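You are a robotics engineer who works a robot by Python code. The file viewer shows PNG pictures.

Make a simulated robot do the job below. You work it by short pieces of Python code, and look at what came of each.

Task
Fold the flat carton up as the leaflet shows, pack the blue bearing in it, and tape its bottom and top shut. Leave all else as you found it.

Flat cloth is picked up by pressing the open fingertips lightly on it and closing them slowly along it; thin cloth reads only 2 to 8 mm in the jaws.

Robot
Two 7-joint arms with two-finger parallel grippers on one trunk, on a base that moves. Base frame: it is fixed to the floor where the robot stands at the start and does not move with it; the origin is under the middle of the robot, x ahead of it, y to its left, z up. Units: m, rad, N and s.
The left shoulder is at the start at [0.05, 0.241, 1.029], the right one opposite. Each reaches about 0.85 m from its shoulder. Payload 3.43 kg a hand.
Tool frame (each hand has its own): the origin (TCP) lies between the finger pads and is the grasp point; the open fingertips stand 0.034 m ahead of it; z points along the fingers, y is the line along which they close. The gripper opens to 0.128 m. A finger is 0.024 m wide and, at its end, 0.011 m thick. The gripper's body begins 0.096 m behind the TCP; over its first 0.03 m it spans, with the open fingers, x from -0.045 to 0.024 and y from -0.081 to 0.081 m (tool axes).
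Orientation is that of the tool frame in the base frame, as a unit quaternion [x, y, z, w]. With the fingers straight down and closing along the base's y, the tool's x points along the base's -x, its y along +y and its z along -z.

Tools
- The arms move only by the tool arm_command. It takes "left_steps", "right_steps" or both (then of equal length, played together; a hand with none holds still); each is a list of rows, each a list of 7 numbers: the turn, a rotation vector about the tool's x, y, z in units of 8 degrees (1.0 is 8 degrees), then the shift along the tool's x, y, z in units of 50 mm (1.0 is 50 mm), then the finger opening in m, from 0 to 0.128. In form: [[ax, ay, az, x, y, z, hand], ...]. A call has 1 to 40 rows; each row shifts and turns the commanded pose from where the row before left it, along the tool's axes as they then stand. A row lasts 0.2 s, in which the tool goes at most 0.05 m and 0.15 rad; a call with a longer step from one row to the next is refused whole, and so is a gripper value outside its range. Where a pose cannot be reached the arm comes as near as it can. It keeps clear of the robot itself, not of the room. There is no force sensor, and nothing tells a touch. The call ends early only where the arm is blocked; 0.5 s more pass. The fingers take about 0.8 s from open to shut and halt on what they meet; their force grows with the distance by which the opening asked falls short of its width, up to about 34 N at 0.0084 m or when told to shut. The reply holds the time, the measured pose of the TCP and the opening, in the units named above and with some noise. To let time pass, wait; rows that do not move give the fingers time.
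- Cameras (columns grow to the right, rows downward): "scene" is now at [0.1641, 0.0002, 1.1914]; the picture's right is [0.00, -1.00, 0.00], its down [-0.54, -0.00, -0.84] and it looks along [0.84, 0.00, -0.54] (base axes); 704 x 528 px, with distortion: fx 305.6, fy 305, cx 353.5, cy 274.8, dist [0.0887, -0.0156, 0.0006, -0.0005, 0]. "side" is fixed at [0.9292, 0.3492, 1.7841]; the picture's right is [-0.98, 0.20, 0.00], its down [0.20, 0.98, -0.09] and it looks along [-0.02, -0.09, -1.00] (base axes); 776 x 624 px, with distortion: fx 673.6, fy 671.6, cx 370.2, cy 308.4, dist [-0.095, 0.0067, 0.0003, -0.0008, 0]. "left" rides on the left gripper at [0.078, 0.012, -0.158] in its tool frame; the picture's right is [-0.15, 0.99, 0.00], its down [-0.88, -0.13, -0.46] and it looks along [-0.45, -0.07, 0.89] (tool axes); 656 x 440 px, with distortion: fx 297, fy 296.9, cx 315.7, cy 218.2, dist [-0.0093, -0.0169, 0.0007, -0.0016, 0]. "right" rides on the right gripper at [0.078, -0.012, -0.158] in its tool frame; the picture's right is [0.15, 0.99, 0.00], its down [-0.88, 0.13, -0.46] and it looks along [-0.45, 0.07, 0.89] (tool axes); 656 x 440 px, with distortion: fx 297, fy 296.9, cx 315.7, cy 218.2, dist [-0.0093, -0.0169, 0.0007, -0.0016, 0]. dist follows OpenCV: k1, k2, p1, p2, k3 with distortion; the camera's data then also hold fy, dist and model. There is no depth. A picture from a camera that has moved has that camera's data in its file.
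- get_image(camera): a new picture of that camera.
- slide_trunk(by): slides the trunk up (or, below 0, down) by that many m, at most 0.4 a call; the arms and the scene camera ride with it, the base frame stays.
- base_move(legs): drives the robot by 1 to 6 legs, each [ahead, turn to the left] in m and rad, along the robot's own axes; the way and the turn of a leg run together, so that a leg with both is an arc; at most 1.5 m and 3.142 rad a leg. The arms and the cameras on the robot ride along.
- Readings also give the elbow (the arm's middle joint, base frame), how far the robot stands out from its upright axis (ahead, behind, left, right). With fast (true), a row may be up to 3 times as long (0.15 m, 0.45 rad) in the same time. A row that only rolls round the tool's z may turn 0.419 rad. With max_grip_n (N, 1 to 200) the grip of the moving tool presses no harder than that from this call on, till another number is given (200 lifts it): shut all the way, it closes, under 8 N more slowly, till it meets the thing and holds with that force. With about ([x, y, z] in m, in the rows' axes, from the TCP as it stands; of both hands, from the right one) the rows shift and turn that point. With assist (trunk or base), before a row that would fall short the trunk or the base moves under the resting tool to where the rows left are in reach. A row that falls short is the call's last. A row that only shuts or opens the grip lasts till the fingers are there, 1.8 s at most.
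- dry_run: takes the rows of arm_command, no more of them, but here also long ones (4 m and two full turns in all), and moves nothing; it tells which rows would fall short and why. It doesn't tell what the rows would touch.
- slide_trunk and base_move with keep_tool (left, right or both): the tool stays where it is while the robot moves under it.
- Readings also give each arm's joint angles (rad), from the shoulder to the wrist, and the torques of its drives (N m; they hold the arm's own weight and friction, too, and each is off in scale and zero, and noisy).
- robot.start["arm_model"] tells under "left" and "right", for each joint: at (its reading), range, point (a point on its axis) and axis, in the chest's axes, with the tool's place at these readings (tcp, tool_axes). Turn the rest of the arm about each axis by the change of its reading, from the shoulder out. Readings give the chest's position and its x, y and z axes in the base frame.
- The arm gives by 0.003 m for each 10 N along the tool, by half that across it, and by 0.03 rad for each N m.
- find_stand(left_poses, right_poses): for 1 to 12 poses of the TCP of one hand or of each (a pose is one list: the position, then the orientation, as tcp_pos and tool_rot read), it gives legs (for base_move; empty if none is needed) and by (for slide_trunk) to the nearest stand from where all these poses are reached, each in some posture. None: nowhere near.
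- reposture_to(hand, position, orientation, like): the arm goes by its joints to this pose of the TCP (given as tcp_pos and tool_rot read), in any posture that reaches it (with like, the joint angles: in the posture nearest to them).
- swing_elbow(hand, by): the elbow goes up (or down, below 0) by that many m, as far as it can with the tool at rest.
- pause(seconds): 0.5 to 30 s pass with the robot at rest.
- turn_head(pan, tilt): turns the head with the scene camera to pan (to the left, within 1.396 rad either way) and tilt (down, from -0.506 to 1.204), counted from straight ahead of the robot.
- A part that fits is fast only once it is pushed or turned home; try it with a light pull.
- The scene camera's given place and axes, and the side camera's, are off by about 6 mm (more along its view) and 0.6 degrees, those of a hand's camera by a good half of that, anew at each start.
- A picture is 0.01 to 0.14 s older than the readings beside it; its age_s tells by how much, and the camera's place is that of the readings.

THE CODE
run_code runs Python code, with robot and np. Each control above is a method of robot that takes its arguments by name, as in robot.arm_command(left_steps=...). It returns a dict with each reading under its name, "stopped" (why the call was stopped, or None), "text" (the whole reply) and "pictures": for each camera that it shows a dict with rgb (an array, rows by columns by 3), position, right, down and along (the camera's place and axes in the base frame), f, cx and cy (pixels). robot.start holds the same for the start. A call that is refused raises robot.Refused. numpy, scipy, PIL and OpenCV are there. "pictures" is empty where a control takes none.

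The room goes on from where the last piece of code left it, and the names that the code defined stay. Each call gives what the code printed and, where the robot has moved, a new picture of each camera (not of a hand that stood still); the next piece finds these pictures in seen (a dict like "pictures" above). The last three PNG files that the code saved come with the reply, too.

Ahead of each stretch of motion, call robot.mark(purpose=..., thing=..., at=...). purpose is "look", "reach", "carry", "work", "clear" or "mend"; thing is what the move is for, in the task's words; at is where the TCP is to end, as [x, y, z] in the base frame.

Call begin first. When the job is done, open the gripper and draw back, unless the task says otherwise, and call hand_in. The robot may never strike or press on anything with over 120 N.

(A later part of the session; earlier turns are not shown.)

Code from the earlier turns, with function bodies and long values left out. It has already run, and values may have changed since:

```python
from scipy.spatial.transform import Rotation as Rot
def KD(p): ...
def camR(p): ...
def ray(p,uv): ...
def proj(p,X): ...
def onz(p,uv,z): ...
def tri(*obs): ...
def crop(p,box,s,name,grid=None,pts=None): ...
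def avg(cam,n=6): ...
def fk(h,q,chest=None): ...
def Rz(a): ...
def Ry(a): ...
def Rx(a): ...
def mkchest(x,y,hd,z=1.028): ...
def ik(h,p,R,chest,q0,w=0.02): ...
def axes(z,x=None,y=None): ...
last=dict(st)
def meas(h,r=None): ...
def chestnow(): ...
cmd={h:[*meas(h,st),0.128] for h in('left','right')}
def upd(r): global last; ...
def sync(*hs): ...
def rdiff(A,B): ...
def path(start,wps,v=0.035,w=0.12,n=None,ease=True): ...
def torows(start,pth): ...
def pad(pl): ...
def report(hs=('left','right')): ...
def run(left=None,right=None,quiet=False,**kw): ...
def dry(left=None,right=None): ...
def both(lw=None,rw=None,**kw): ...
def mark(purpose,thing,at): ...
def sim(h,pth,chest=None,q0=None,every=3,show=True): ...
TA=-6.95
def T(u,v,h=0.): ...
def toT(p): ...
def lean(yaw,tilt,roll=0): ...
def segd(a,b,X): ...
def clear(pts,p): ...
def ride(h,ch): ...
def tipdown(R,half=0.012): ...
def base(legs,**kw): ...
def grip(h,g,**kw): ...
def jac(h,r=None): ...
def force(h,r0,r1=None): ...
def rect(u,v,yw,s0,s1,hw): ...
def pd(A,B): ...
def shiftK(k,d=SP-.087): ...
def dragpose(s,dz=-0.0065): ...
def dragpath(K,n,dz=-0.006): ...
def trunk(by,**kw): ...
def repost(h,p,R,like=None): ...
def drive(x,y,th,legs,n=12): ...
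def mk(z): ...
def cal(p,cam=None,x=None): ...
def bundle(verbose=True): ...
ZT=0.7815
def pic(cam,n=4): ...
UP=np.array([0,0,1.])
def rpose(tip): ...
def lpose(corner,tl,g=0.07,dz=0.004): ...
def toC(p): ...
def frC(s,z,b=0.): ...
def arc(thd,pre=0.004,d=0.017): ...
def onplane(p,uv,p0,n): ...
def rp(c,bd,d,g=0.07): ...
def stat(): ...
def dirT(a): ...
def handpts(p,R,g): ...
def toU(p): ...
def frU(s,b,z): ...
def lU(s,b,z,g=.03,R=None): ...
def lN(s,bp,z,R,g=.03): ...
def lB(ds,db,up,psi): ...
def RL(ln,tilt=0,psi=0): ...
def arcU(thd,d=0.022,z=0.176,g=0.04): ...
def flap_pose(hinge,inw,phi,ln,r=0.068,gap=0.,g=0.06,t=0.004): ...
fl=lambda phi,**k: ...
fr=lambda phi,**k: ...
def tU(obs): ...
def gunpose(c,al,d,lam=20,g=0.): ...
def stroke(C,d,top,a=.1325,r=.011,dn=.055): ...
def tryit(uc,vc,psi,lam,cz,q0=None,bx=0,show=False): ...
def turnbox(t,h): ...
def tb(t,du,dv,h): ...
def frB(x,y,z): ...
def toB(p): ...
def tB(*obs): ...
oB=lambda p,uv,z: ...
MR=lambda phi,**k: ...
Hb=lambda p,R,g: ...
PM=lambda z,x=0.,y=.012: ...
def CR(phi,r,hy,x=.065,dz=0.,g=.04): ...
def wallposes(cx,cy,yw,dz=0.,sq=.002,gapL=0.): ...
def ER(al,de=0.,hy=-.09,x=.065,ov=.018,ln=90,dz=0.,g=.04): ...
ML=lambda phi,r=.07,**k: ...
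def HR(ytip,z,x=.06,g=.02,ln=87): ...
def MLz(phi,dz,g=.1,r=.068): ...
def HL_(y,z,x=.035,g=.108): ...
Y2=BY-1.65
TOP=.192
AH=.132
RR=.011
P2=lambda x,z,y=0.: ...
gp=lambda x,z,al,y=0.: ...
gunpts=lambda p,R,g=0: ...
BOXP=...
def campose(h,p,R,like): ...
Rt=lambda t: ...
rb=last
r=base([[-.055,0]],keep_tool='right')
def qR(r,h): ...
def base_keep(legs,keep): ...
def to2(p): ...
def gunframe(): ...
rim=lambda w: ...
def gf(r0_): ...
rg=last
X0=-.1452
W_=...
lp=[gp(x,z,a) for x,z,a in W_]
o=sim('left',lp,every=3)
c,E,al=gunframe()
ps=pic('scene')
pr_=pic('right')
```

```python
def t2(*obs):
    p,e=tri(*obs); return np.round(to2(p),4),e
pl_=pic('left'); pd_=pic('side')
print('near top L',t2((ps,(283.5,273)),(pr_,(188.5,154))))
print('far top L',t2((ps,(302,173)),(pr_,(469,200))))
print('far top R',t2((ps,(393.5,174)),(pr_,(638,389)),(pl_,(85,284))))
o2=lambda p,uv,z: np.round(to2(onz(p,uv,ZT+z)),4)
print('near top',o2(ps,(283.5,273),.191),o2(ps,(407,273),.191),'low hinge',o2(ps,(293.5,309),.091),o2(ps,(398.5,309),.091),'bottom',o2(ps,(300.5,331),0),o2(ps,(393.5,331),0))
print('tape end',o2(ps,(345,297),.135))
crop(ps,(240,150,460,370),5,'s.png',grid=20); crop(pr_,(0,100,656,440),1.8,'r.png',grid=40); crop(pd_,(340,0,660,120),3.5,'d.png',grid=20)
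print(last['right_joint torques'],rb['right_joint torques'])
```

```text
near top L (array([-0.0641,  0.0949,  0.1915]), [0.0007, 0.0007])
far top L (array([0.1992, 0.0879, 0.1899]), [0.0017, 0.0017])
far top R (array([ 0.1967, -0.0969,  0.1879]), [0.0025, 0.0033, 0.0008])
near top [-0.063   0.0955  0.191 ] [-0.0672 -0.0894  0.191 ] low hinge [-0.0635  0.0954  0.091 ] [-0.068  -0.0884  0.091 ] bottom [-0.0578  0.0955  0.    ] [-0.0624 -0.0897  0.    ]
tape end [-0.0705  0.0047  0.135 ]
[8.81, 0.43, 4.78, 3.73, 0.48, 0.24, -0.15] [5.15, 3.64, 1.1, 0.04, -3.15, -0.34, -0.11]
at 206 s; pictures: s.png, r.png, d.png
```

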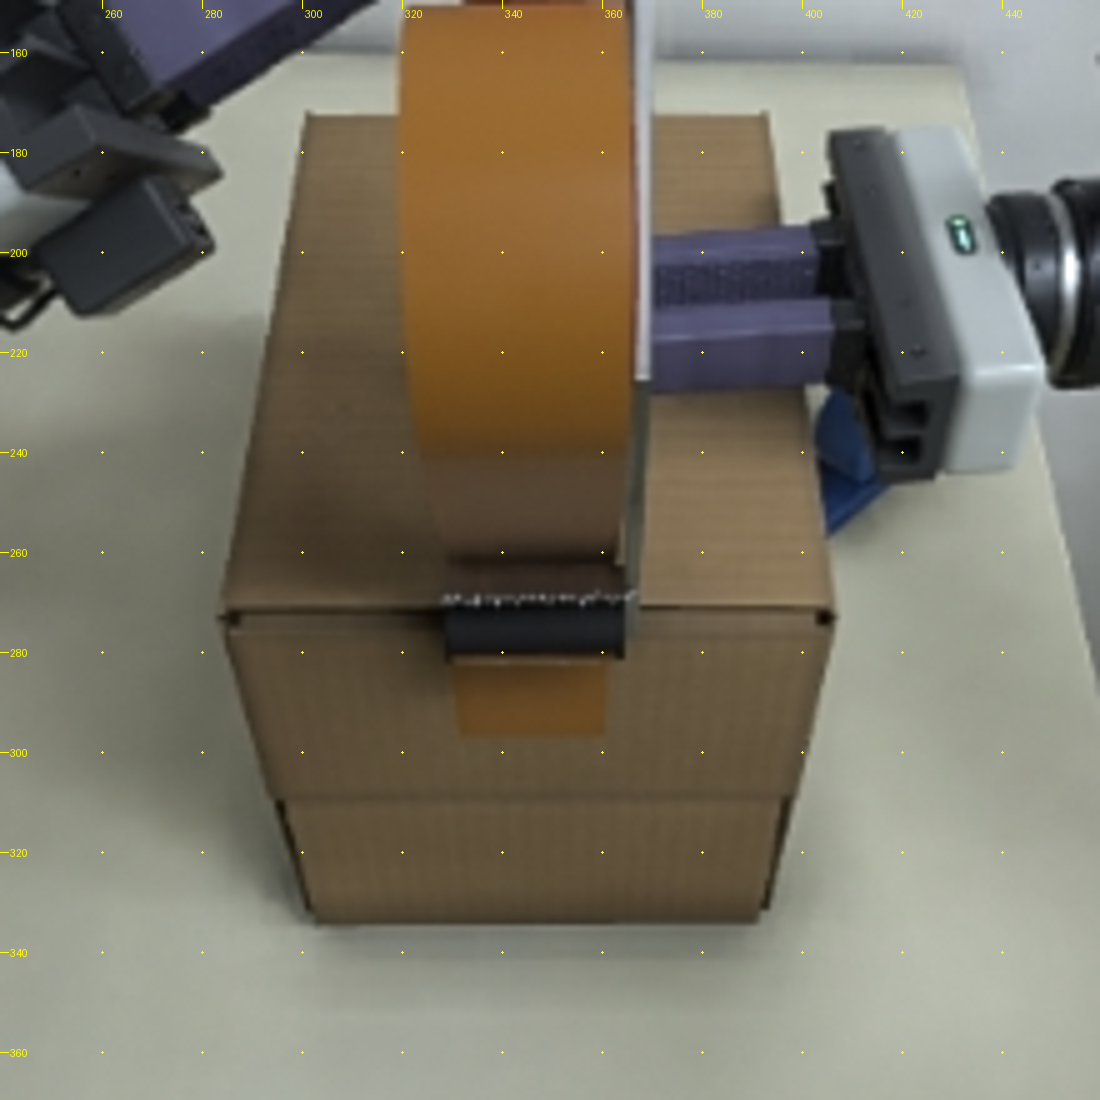

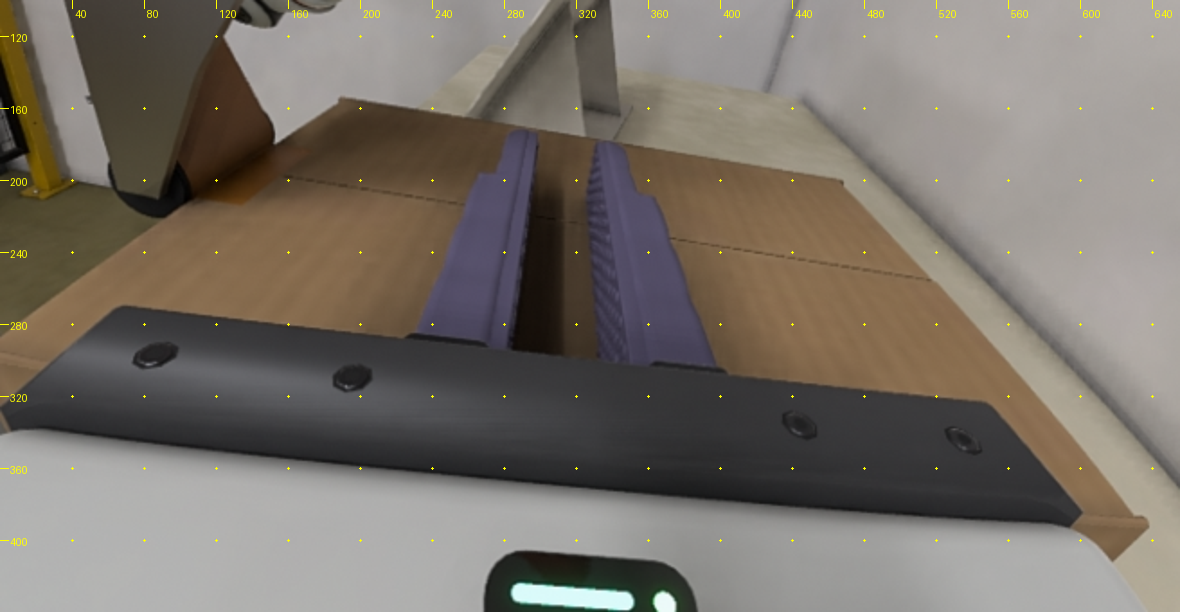

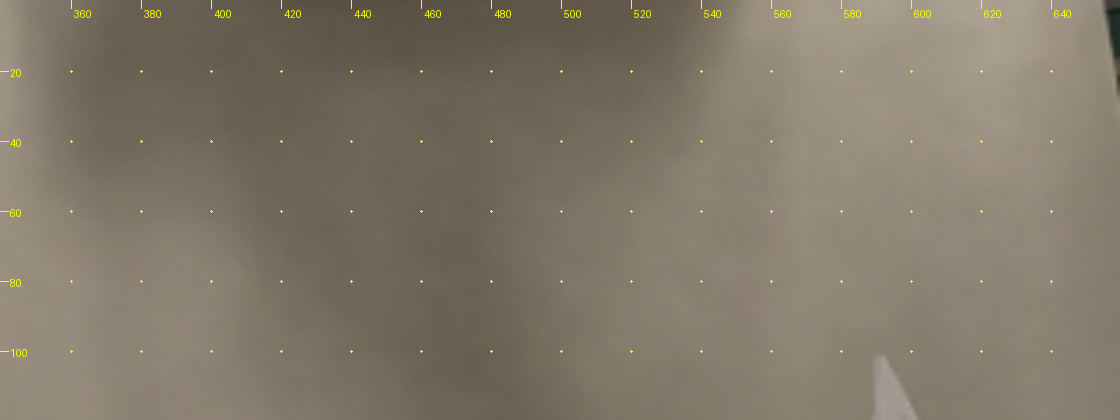

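```python
cmd['right']=[np.array(r['right_tcp_pos']),qR(r,'right'),.02]
print('right cmd',to2(cmd['right'][0]),'meas',to2(meas('right')[0]))
print('leg foot',toT(onz(ps,(404,461),0)),toT(onz(ps,(412,461),0)),toT(onz(ps,(398,457),0)))
for uv,z in[((692,133),.06),((683,85),.1),((668,8),.06)]: print(uv,toT(onz(pd_,uv,z)))
crop(pd_,(620,0,776,200),5,'d.png',grid=20); crop(ps,(340,390,520,500),5,'s.png',grid=20)
print(robot.find_stand(left_poses=[list(map(float,np.r_[p,Rot.from_matrix(R).as_quat()])) for p,R,_ in(gp(.05,.2,48),gp(.21,.135,32),gp(.21,.135,58))]))
```

```text
right cmd [ 0.0525 -0.014   0.2045] meas [ 0.0534 -0.0128  0.2063]
leg foot [ 0.051  -0.5059 -0.7815] [ 0.0524 -0.5351 -0.7815] [ 0.0623 -0.4848 -0.7815]
(692, 133) [-0.4039 -0.1546 -0.7215]
(683, 85) [-0.3773 -0.2768 -0.6815]
(668, 8) [-0.3902 -0.5237 -0.7215]
{'stopped': None, 'text': 'legs: [[0.075, 0.0], [0.0, -0.524]]\nby: -0.2', 'legs': [[0.075, 0.0], [0.0, -0.524]], 'by': -0.2, 'pictures': {}}
at 206 s; pictures: scene, side, d.png, s.png
```

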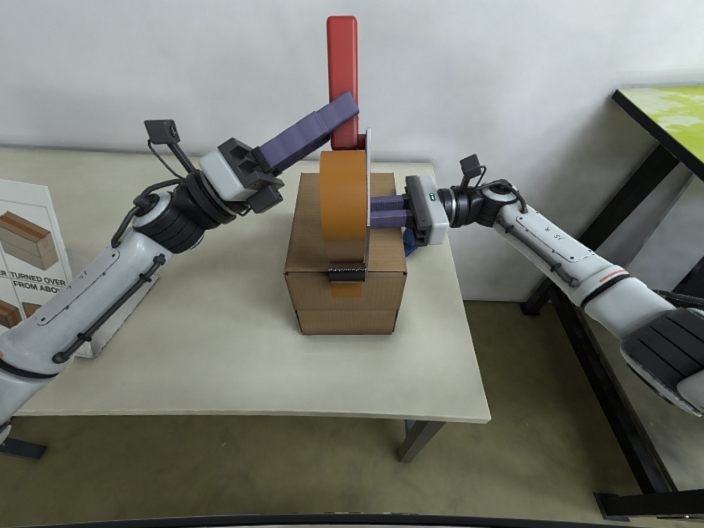

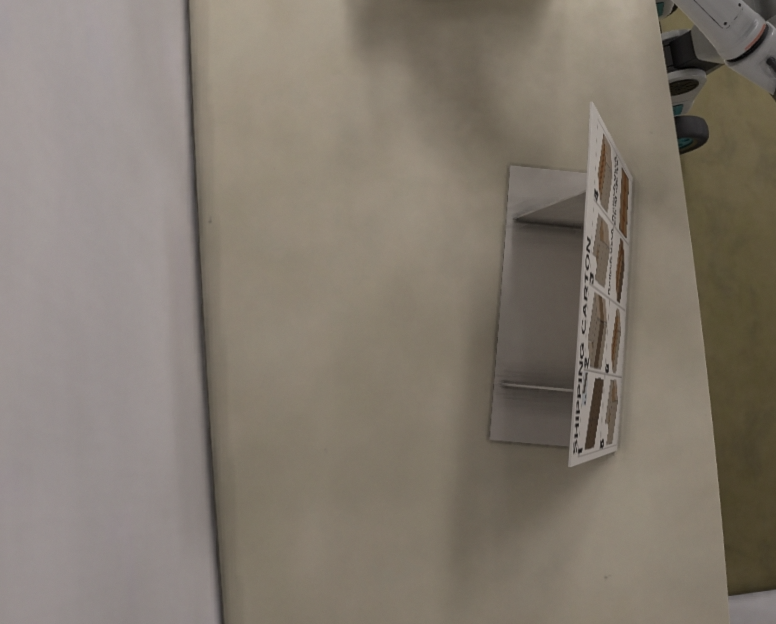

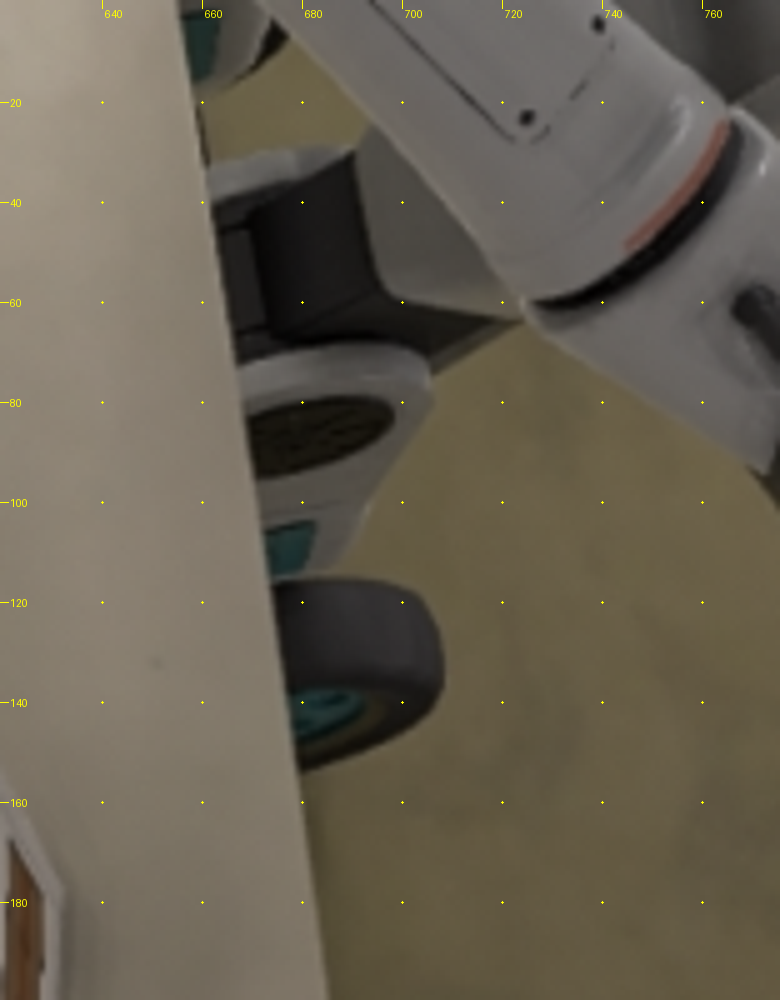

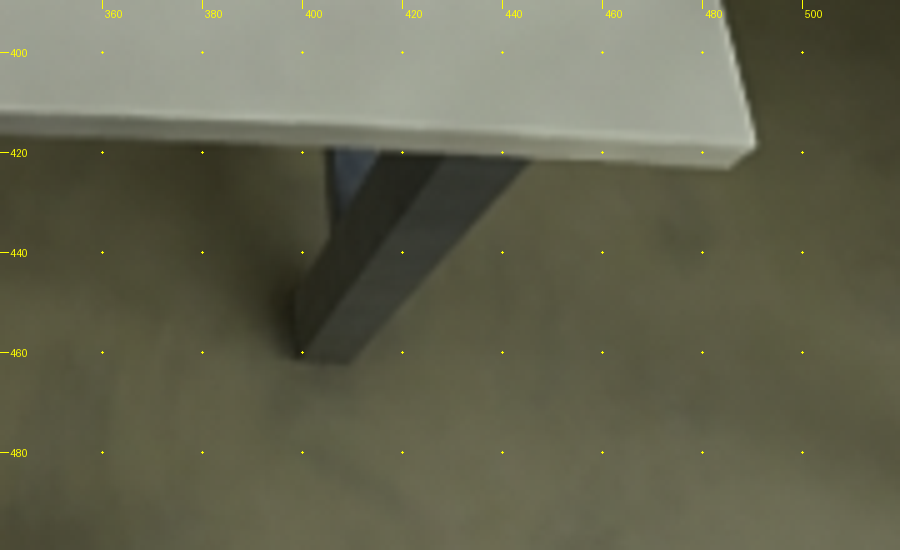

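```python
C2=P2(.066,0,-.001); Y2-=1.5; d2=Rz(Y2)[:,0]; y2=Rz(Y2)[:,1]
BOXP=np.array([P2(x,.192,y) for x in np.linspace(-.132,.132,23) for y in np.linspace(-.093,.093,15)]+[P2(x,z,s*.093) for x in np.linspace(-.132,.132,23) for z in np.linspace(0,.19,15) for s in(-1,1)]+[P2(s*.132,z,y) for y in np.linspace(-.093,.093,15) for z in np.linspace(0,.19,15) for s in(-1,1)])
print('roller',to2(gunframe()[0]),'right',to2(meas('right')[0]),'T',toT(C2),Y2-TA)
def after(legs,z=1.19):
    x,y,h=last['robot x, y, heading']
    for a,b in legs:
        if abs(b)<1e-6: x+=a*np.cos(h); y+=a*np.sin(h)
        else: x+=a/b*(np.sin(h+b)-np.sin(h)); y-=a/b*(np.cos(h+b)-np.cos(h))
        h+=b
    return mkchest(x,y,np.degrees(h),z)
far=[(-.07,.197,52),(0,.197,48),(.07,.197,45),(.128,.197,42),(.136,.19,38),(.135,.135,35),(.135,.135,60)]
for legs,z in[([[.09,-.23]],1.19),([[.09,-.3]],1.19),([[.09,-.35]],1.19),([[.1,-.35]],1.19),([[.09,-.3]],1.1)]:
    ch=after(legs,z); o=sim('left',[gp(*x) for x in far],chest=ch,show=False)
    sw=[np.linalg.norm(p[5]-p[1]) for q,p in o]; pr0=[cmd['right'][0]-y2*.068,cmd['right'][1],0]; orr=sim('right',[pr0],chest=ch,show=False)
    fw=ch[0]+ch[1]@np.array([.2,-.19,0])
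    print(legs,z,'T',np.round(toT(ch[0])[:2],3),'sw',np.round(sw,3),'lf',min(clear(p,p[6]) for q,p in o),'right sw %.3f'%np.linalg.norm(orr[0][1][5]-orr[0][1][1]),'wheel u %.3f'%toT(fw)[0])
```

```text
roller [-0.1373 -0.0006  0.1996] right [-0.0123 -0.0121  0.2063] T [ 0.2799 -0.2978 -0.    ] 1.8500000000000005
[[0.09, -0.23]] 1.19 T [-0.191 -0.336] sw [0.347 0.419 0.49  0.55  0.565 0.585 0.549] lf 0.126 right sw 0.522 wheel u -0.034
[[0.09, -0.3]] 1.19 T [-0.192 -0.339] sw [0.334 0.405 0.476 0.536 0.551 0.572 0.536] lf 0.125 right sw 0.538 wheel u -0.050
[[0.09, -0.35]] 1.19 T [-0.192 -0.341] sw [0.326 0.396 0.467 0.527 0.542 0.563 0.527] lf 0.126 right sw 0.550 wheel u -0.063
[[0.1, -0.35]] 1.19 T [-0.182 -0.343] sw [0.317 0.387 0.458 0.517 0.533 0.554 0.518] lf 0.123 right sw 0.540 wheel u -0.053
[[0.09, -0.3]] 1.1 T [-0.192 -0.339] sw [0.31  0.385 0.459 0.52  0.534 0.546 0.511] lf 0.09 right sw 0.512 wheel u -0.050
at 206 s; pictures: none, as the robot has not moved
```

```python
rg2=last
pr0=cmd['right']; rp_=[[pr0[0]-UP*.005,pr0[1],.02],[pr0[0]-UP*.0095,pr0[1],.02]]
print(to2(gunpose(np.zeros(3),53,d2,30)[0]*0+cmd['left'][0]-gunpose(np.zeros(3),53,d2,30)[0]))
lp=[cmd['left']]*3+[gp(x,z,a,-.001) for x,z,a in[(-.131,.200,53),(-.122,.200,53),(-.11,.198,53),(-.096,.197,53),(-.082,.197,53),(-.073,.197,53)]]
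run(left=lp,right=rp_)
c,E,al=gunframe(); print('roller',to2(c),al,gf(rg)); print('right',to2(meas('right')[0]),Rz(-Y2)@force('right',rg2))
ps=pic('scene'); pr_=pic('right'); crop(ps,(250,150,450,350),5,'s.png',grid=20); crop(pr_,(0,60,400,320),2.8,'r.png',grid=40,pts=proj(pr_,gunpts(*meas('left')[:2])[:16]))
```

```text
[-0.1344 -0.0001  0.197 ]
t 208.6 chest [0.0447, -0.2883, 1.1921]
left p [ 0.6274 -0.3174  1.1575] err mm [0.  1.9 4.6] rot err [-0.1  1.7 -0.4] open 0.0219 
   q [0.745, 0.469, -0.658, 1.482, -0.483, 0.649, -0.894] elbow [0.334, 0.0554, 0.9958] tau [8.18, 3.35, 2.84, 2.16, -0.78, 0.14, -0.48]
right p [ 0.5952 -0.3411  0.9863] err mm [2.7 0.5 9.8] rot err [ 0.9 -0.3 -0.2] open 0.0202 
   q [0.888, 0.38, -0.871, 1.0, -0.731, 1.223, -1.62] elbow [0.2992, -0.6574, 1.0143] tau [5.18, 2.34, -0.43, 0.93, -3.24, -0.13, -0.12]
roller [-0.0784  0.0008  0.2045] 51.29727314490065 (array([-2.1, -5.5,  2.7]), np.float64(-0.56))
right [-0.0105 -0.0126  0.2048] [-1.5447 -1.4939 13.5965]
at 209 s; pictures: scene, right, left, side, s.png, r.png
```

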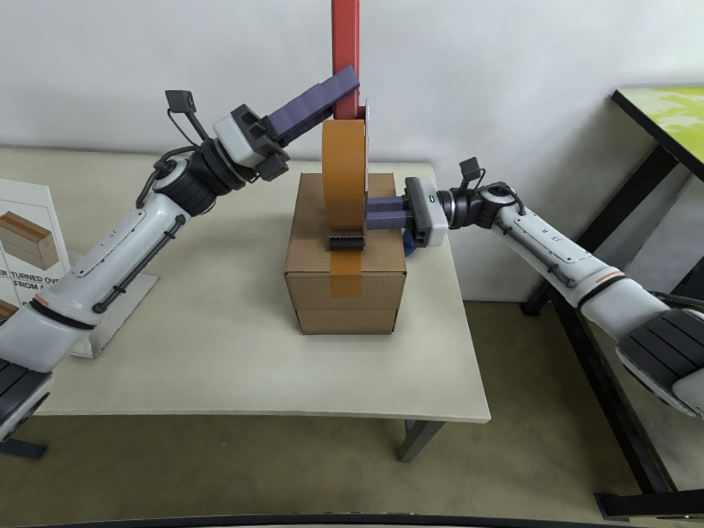

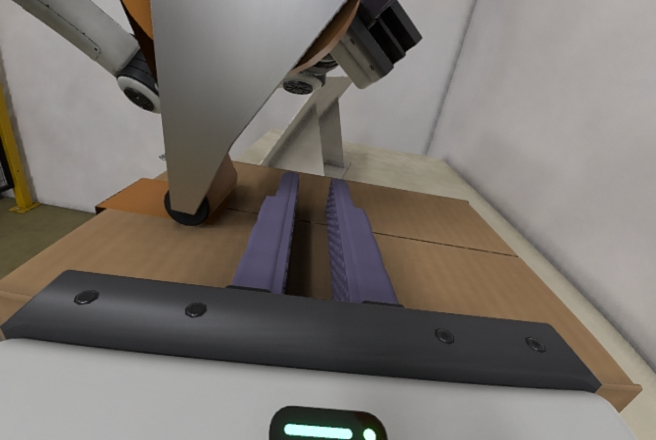

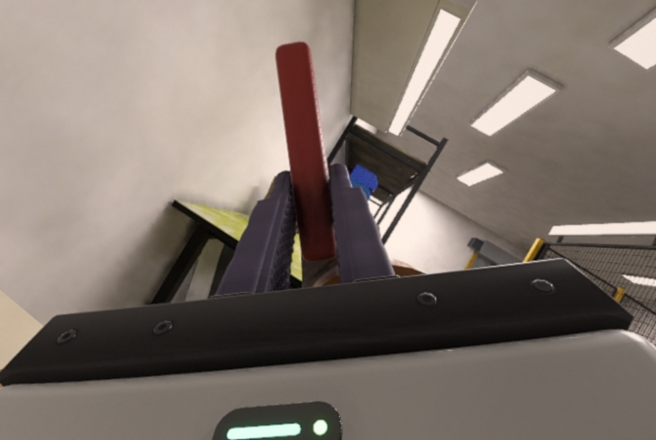

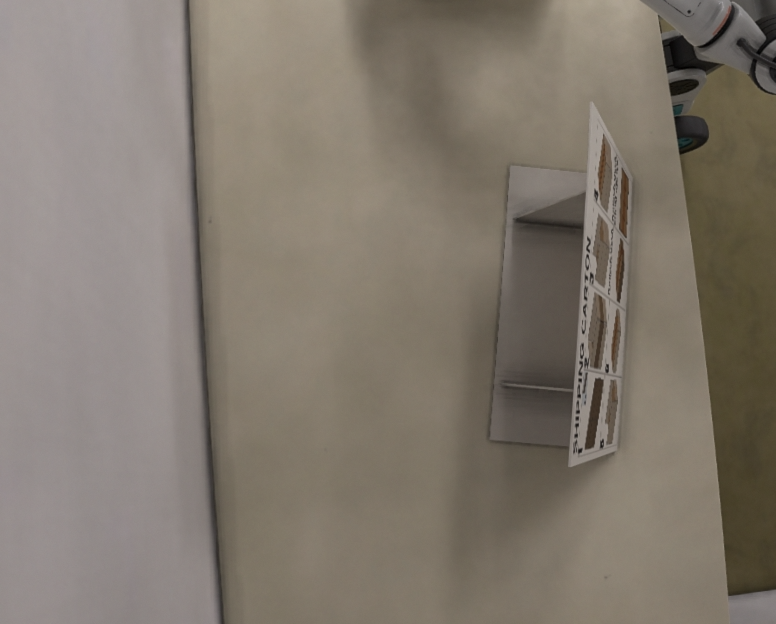

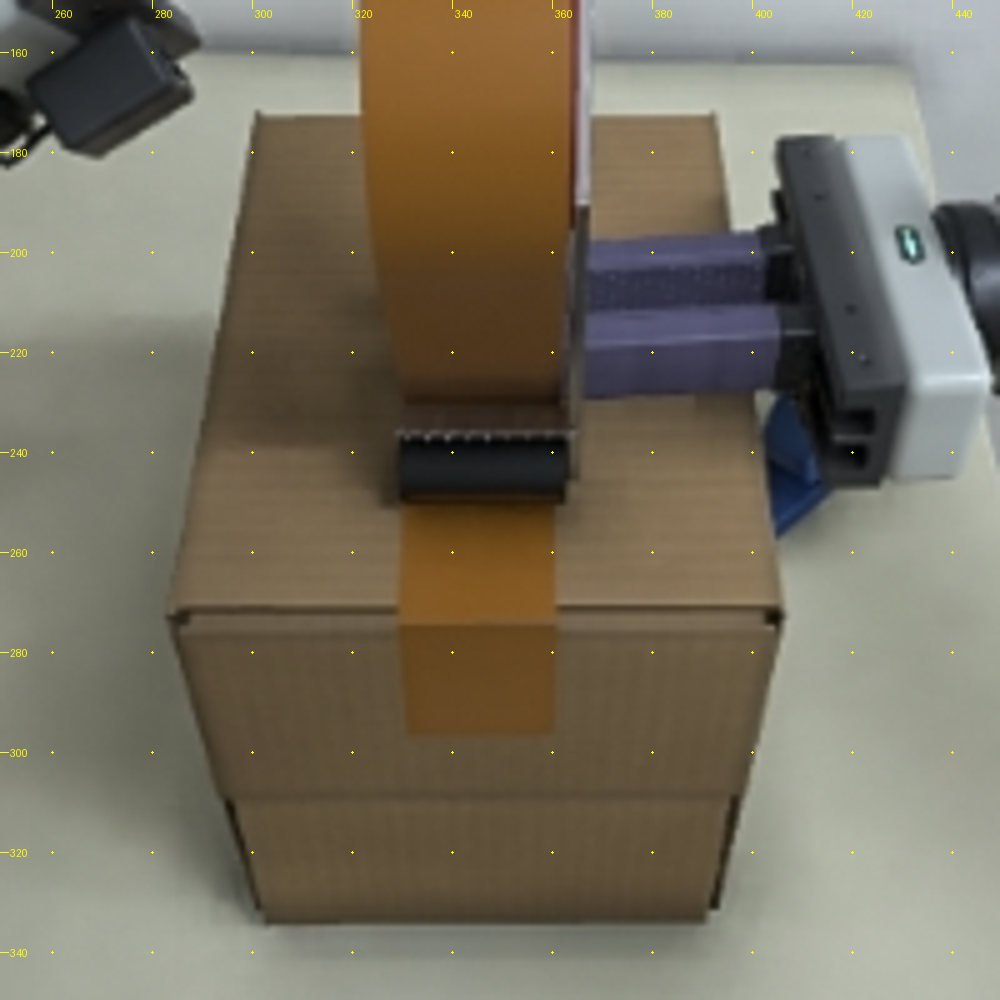

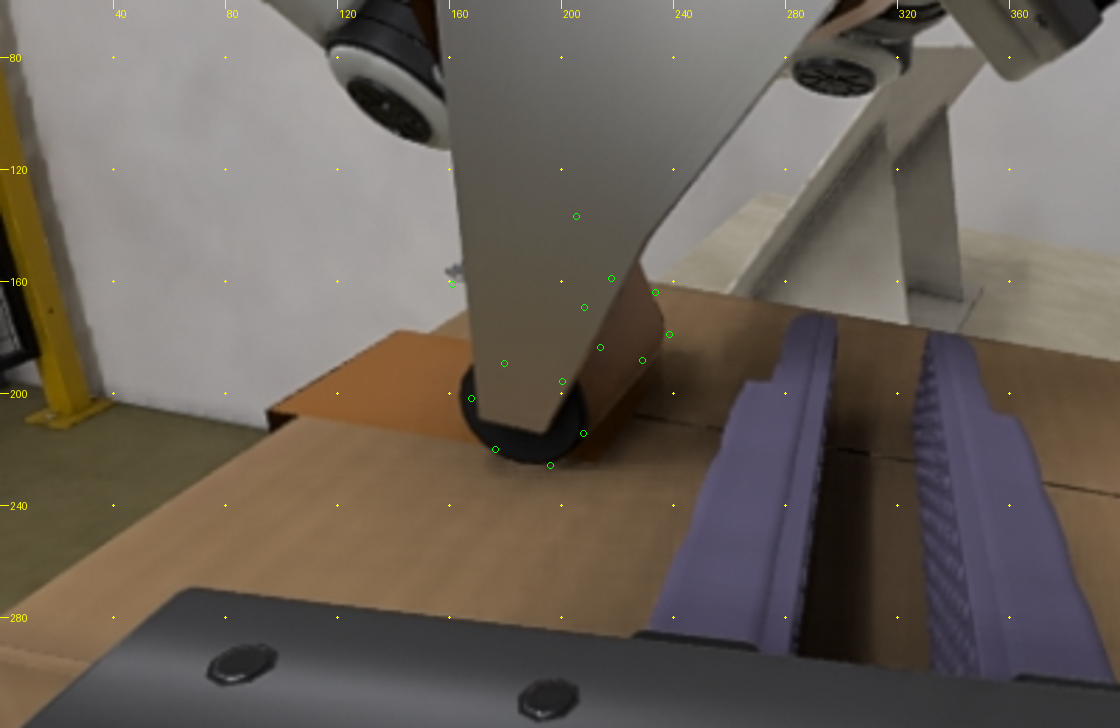

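```python
rb=last
r=base([[.095,-.27]],keep_tool='both')
c,E,al=gunframe(); print('roller',to2(c),al); print('right',to2(meas('right')[0]))
print(last['left_joint angles'],last['left_joint torques'],last['right_joint angles'],last['right_joint torques'],last['t'])
ps=pic('scene'); pr_=pic('right'); crop(pr_,(0,60,656,440),1.8,'r.png',grid=40); crop(ps,(100,130,450,430),3.2,'s.png',grid=20,pts=proj(ps,np.array([P2(x,.191,y) for x in(-.132,.132) for y in(-.092,0,.092)])))
```

```text
base [0.1295, -0.3052, -0.333] T [-0.1968 -0.3315] hd -12.1 stopped stopped in leg 1: the robot was blocked (the scanner: something stands in the base's way); the commanded pose is now the measured one chest [0.1287, -0.3066, 1.1918]
roller [-0.0742  0.0011  0.2052] 51.93827251665259
right [-0.0103 -0.0124  0.2053]
[0.152, 0.833, -0.218, 2.072, -0.377, 0.44, -0.96] [5.36, 6.19, 5.91, 2.92, 0.89, 0.21, -0.1] [0.85, 0.23, -0.988, 1.185, -0.813, 1.138, -1.541] [9.35, -1.98, 6.17, 3.98, 1.28, -0.03, -0.12] 213.6
at 214 s; pictures: scene, right, side, r.png, s.png
```

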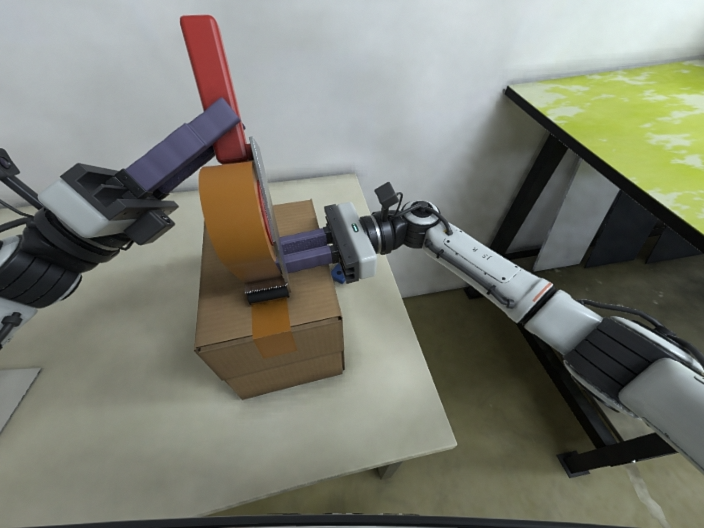

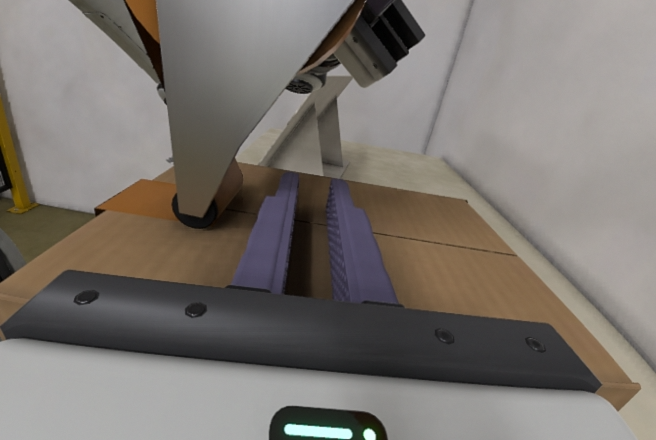

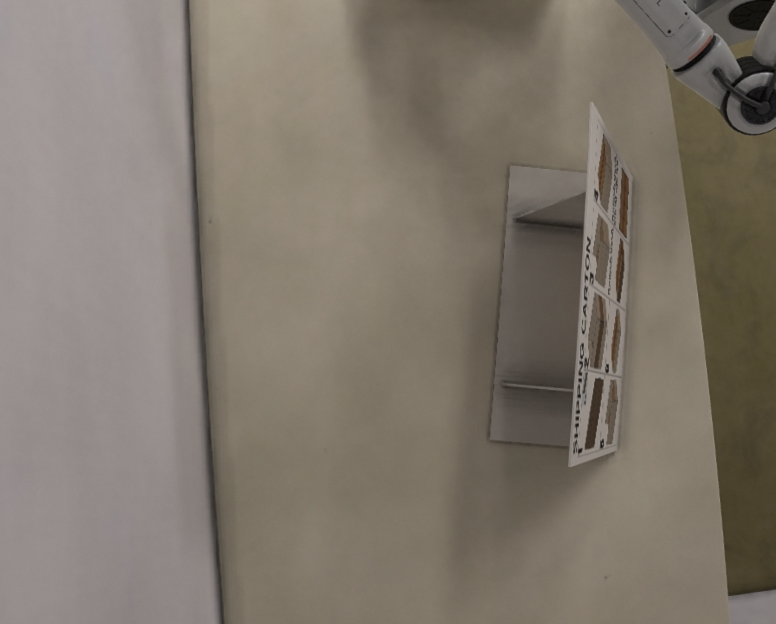

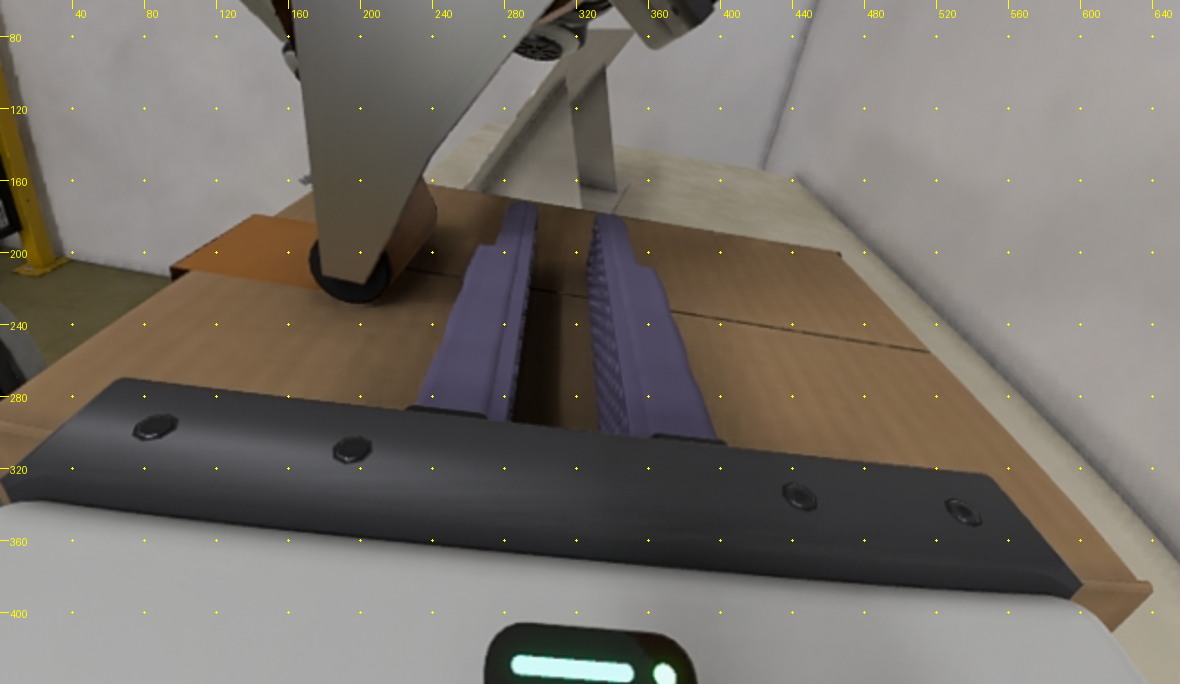

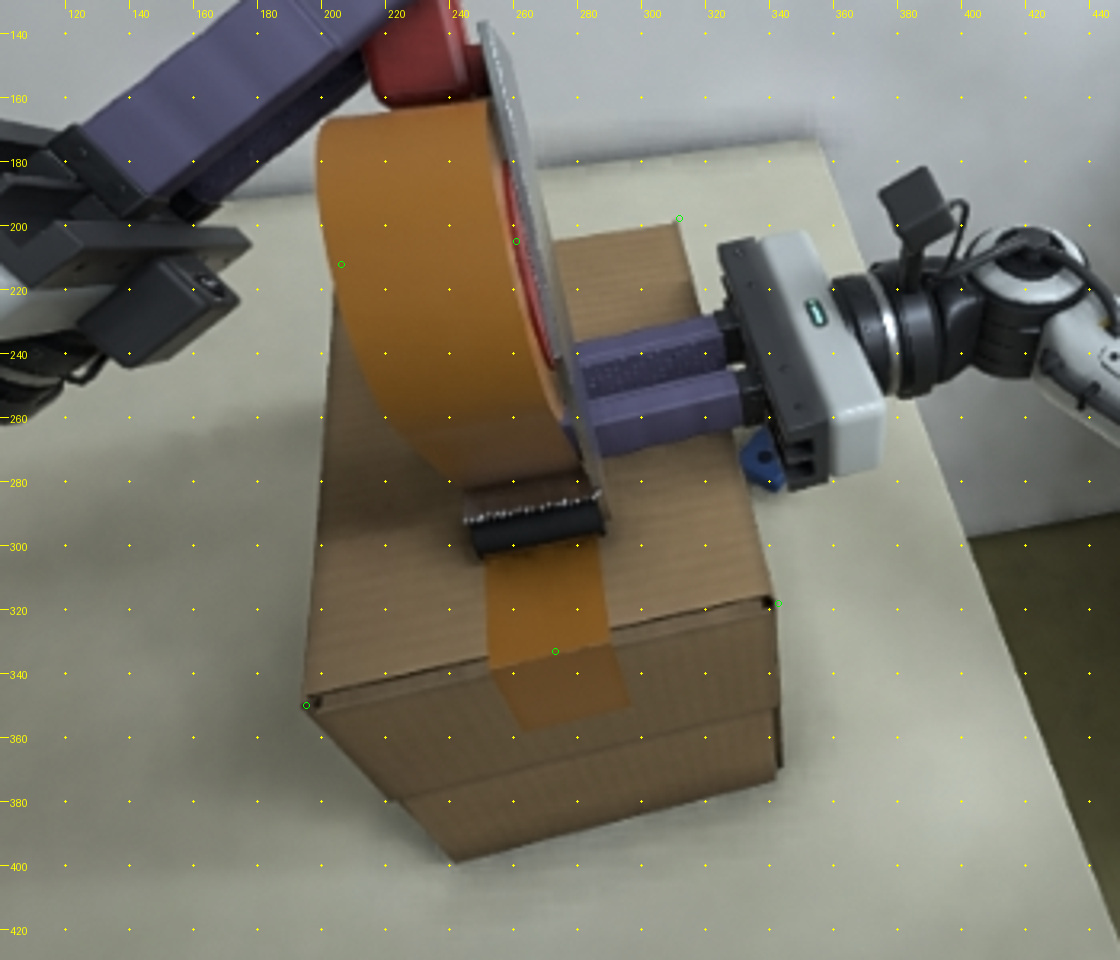

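```python
sync(); cmd['left'][2]=0.
far=[(-.07,.198,52),(-.03,.198,50),(.02,.198,48),(.07,.198,46),(.11,.198,44),(.128,.198,42),(.136,.19,40),(.135,.165,38),(.135,.135,37),(.135,.135,48),(.135,.135,60)]
fl_=[gp(*x) for x in far]
o=sim('left',fl_,every=2); print(np.round([np.linalg.norm(p[5]-p[1]) for q,p in o],3),np.round([clear(p,p[6]) for q,p in o],3),np.round([pd(handpts(p,R,.022),BOXP) for p,R,g in fl_],3))
dry(left=fl_)
def H2(x,ytip,z,g=.02,ln=87):
    R=lean(Y2+90,ln,180); return [P2(x,z,ytip)+R[:,0]*.012-R[:,2]*.034,R,g]
p,R=meas('right')[:2]; print(to2(p+R[:,2]*.034-R[:,0]*.012))
```

```text
0 [ 0.15  0.82 -0.23  2.05 -0.39  0.45 -0.98] err 0.000 0.00 elbow [0.38 0.1  0.98] wrist [ 0.58 -0.11  1.06]
2 [ 0.48  0.75 -0.39  1.66 -0.41  0.58 -0.88] err 0.000 0.00 elbow [0.44 0.06 0.99] wrist [ 0.67 -0.12  1.06]
4 [ 0.8   0.6  -0.51  1.15 -0.45  0.79 -0.83] err 0.000 0.00 elbow [ 0.5  -0.    1.02] wrist [ 0.77 -0.13  1.06]
6 [ 0.91  0.53 -0.55  0.9  -0.46  0.88 -0.81] err 0.000 0.00 elbow [ 0.52 -0.03  1.04] wrist [ 0.8  -0.13  1.04]
8 [ 0.9   0.45 -0.55  0.7  -0.45  0.99 -0.9 ] err 0.000 0.00 elbow [ 0.52 -0.05  1.03] wrist [ 0.8  -0.13  0.99]
10 [ 0.74  0.5  -0.42  1.01 -0.44  1.04 -1.2 ] err 0.000 0.00 elbow [ 0.49 -0.03  1.  ] wrist [ 0.77 -0.13  1.  ]
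[0.351 0.391 0.441 0.492 0.534 0.554 0.566 0.575 0.586 0.571 0.553] [0.154 0.138 0.126 0.127 0.137 0.145 0.152 0.159 0.169 0.161 0.156] [0.048 0.045 0.041 0.052 0.08  0.088 0.087 0.072 0.059 0.052 0.044]
dry 11 rows: every row is in reach
[-0.012   0.0212  0.1926]
at 214 s; pictures: scene, side
```

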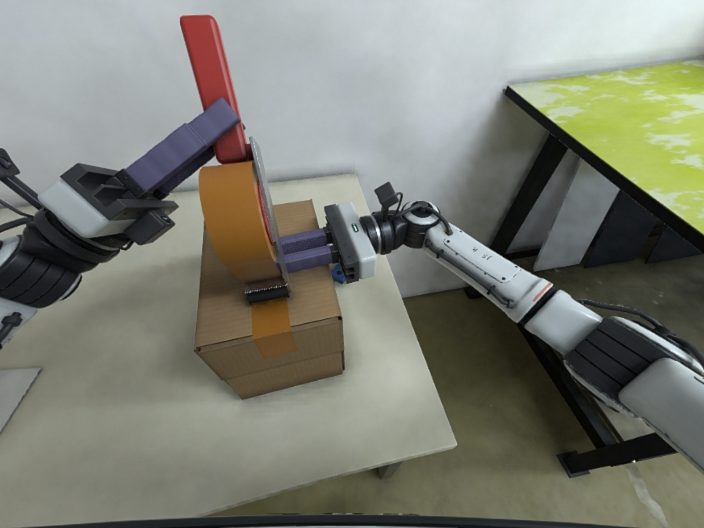

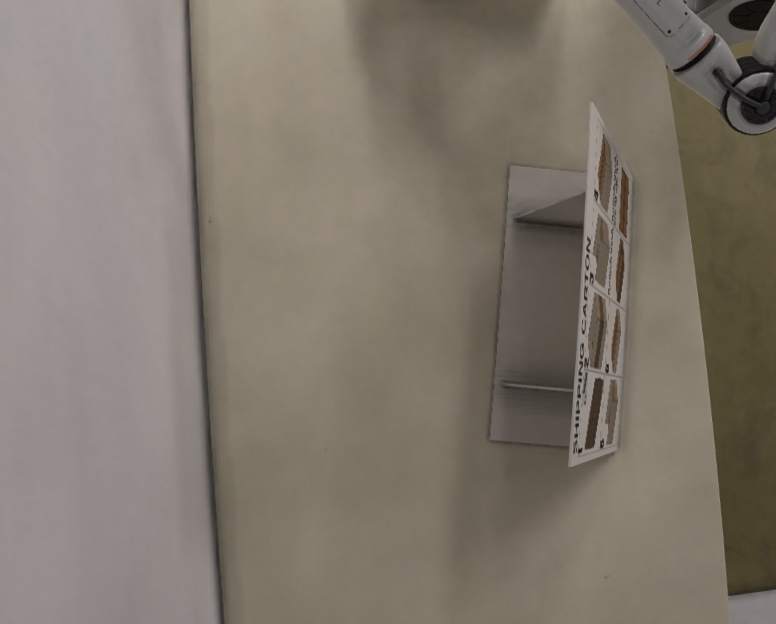

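```python
rg3=last
rp_=[cmd['right']]*2+[H2(-.011,.019,.198),H2(-.009,.002,.201,.026),H2(-.004,-.022,.201,.036,86),H2(0,-.041,.199,.045,85),H2(0,-.046,.192,.05,85),H2(0,-.046,.186,.05,85),H2(0,-.046,.1815,.05,85)]
lp=[gp(-.073,.201,52.5,-.001),gp(-.071,.197,53,-.001)]
run(left=lp,right=rp_,quiet=True)
ps=pic('scene'); pr_=pic('right'); crop(pr_,(0,60,656,440),1.8,'r.png',grid=40); crop(ps,(100,130,450,430),3.2,'s.png',grid=20,pts=proj(ps,np.array([P2(x,.191,y) for x in(-.132,.132) for y in(-.092,0,.092)])))
c,E,al=gunframe(); print('roller',to2(c),al); p,R=meas('right')[:2]; print(to2(p+R[:,2]*.034-R[:,0]*.012),Rz(-Y2)@force('right',rg3))
```

```text
roller [-0.0779 -0.003   0.2059] 51.322212749098846
[-0.0002 -0.047   0.1923] [-0.9772  0.3986 17.81  ]
at 216 s; pictures: scene, right, side, r.png, s.png
```

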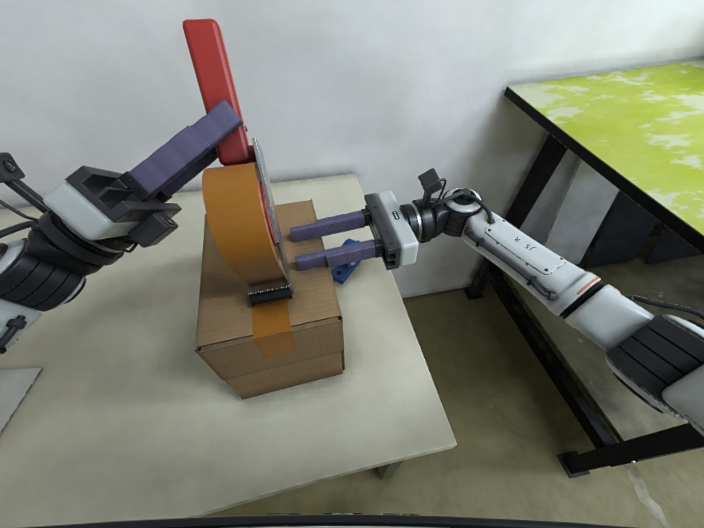

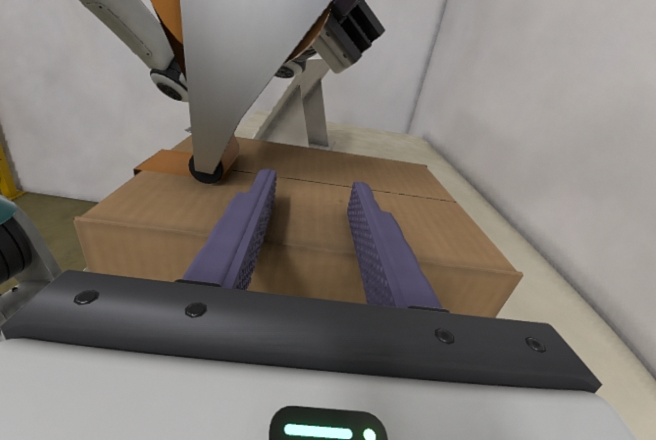

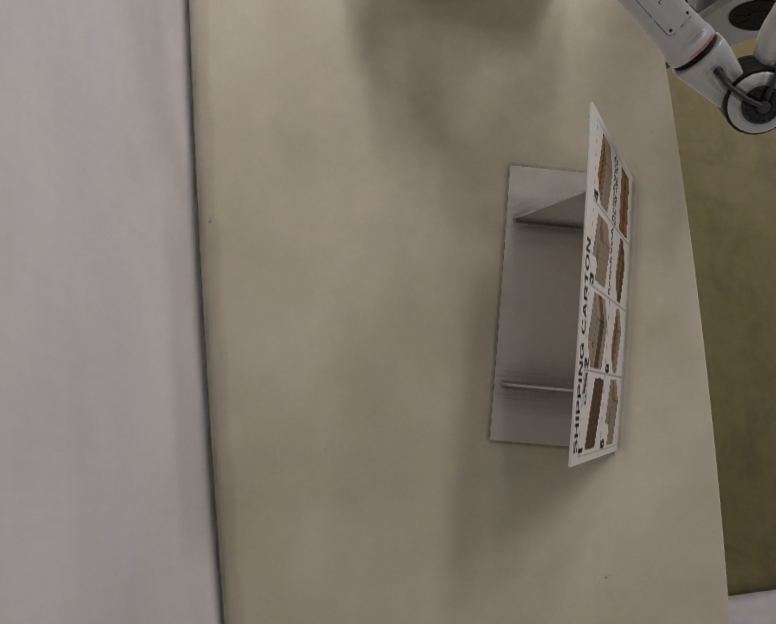

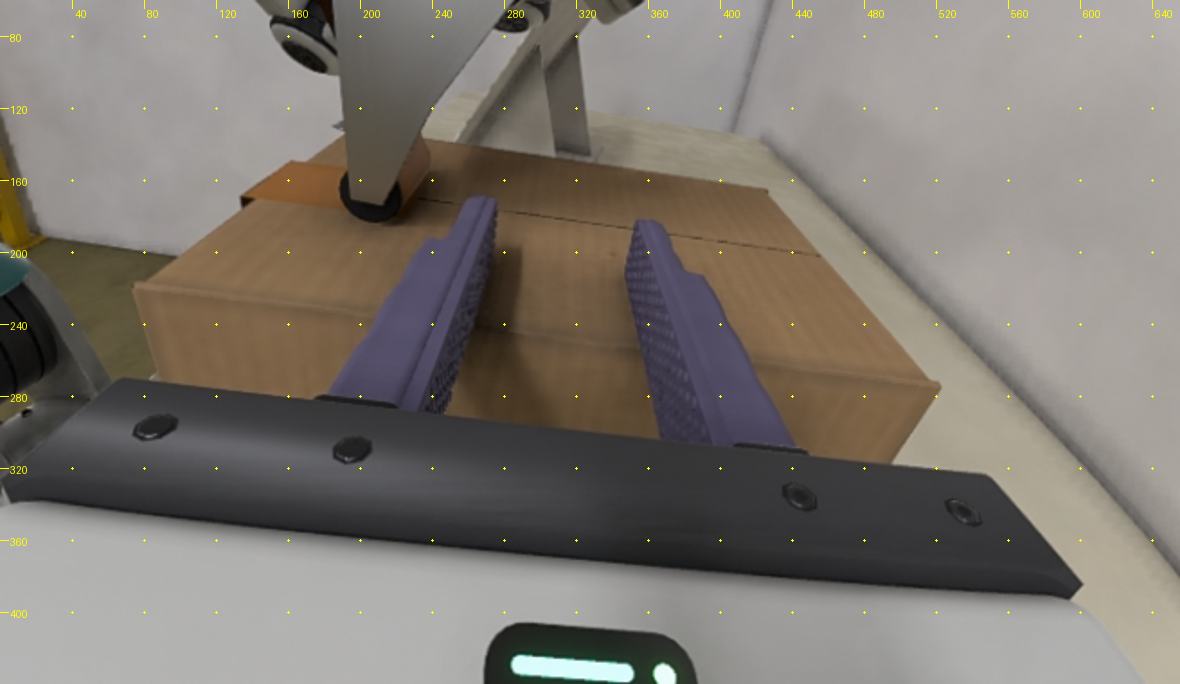

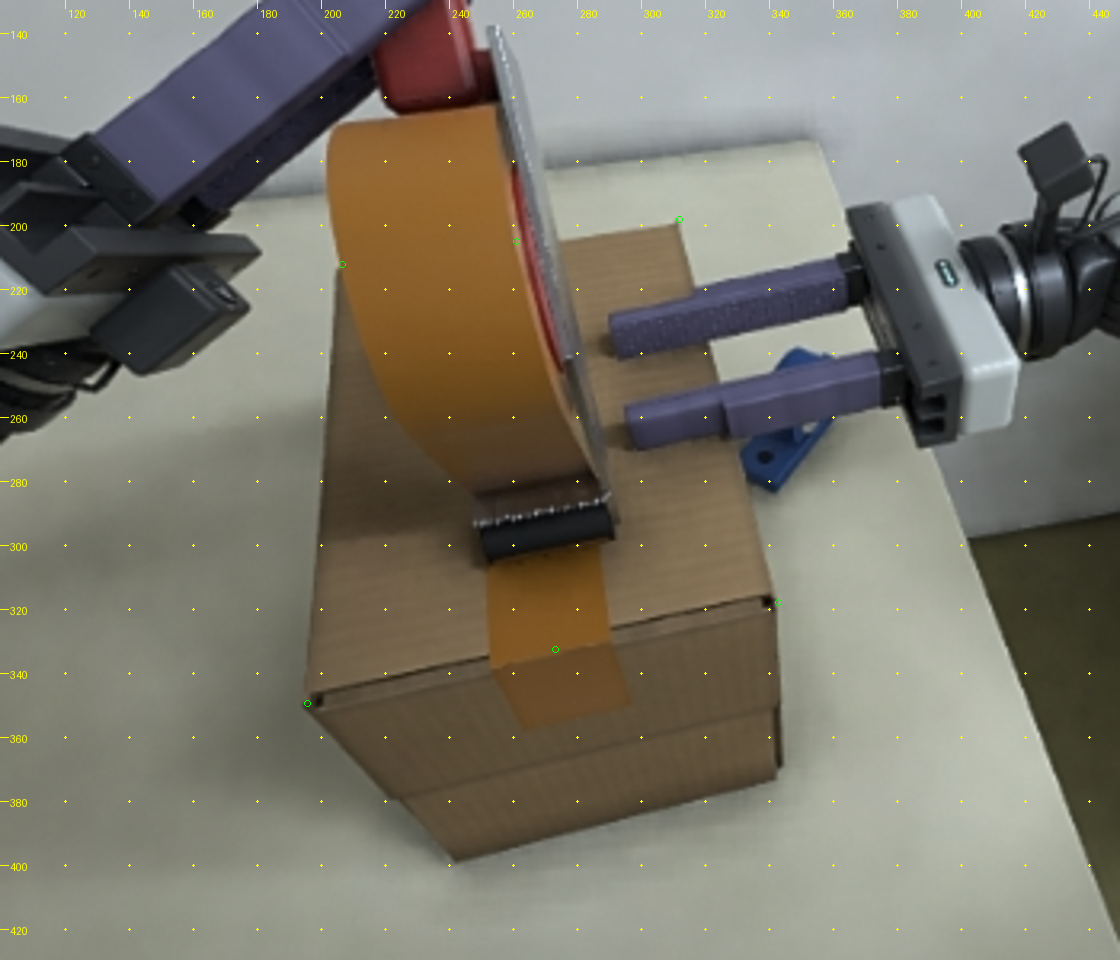

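```python
xs=[-.064,-.05,-.032,-.012,.008,.028,.048,.068,.088,.105,.117,.122]
lp=[gp(x,.198,np.interp(x,[-.07,.125],[53,43]),np.interp(x,[-.07,-.03],[0,.002])) for x in xs]
run(left=lp)
ps=pic('scene'); pr_=pic('right'); crop(pr_,(100,60,656,340),2.1,'r.png',grid=40,pts=proj(pr_,gunpts(*meas('left')[:2])[:16])); crop(ps,(130,130,400,410),4,'s.png',grid=20,pts=proj(ps,np.array([P2(x,.191,y) for x in(-.132,.132) for y in(-.092,0,.092)])))
c,E,al=gunframe(); print('roller',to2(c),al); p,R=meas('right')[:2]; print(to2(p+R[:,2]*.034-R[:,0]*.012),Rz(-Y2)@force('right',rg3))
```

```text
t 218.3 chest [0.1282, -0.3065, 1.1906]
left p [ 0.8488 -0.3368  1.139 ] err mm [-1.4 -0.6  3.5] rot err [-0.2  1.5 -0. ] open 0.0218 
   q [0.846, 0.585, -0.534, 1.079, -0.45, 0.805, -0.785] elbow [0.507, -0.007, 1.0303] tau [8.68, 4.64, 3.58, 2.94, -0.18, 0.03, -0.61]
roller [0.1166 0.0003 0.2048] 41.66512207883941
[-0.0007 -0.0472  0.1922] [-0.7807  1.2538 17.4015]
at 218 s; pictures: scene, left, side, r.png, s.png
```

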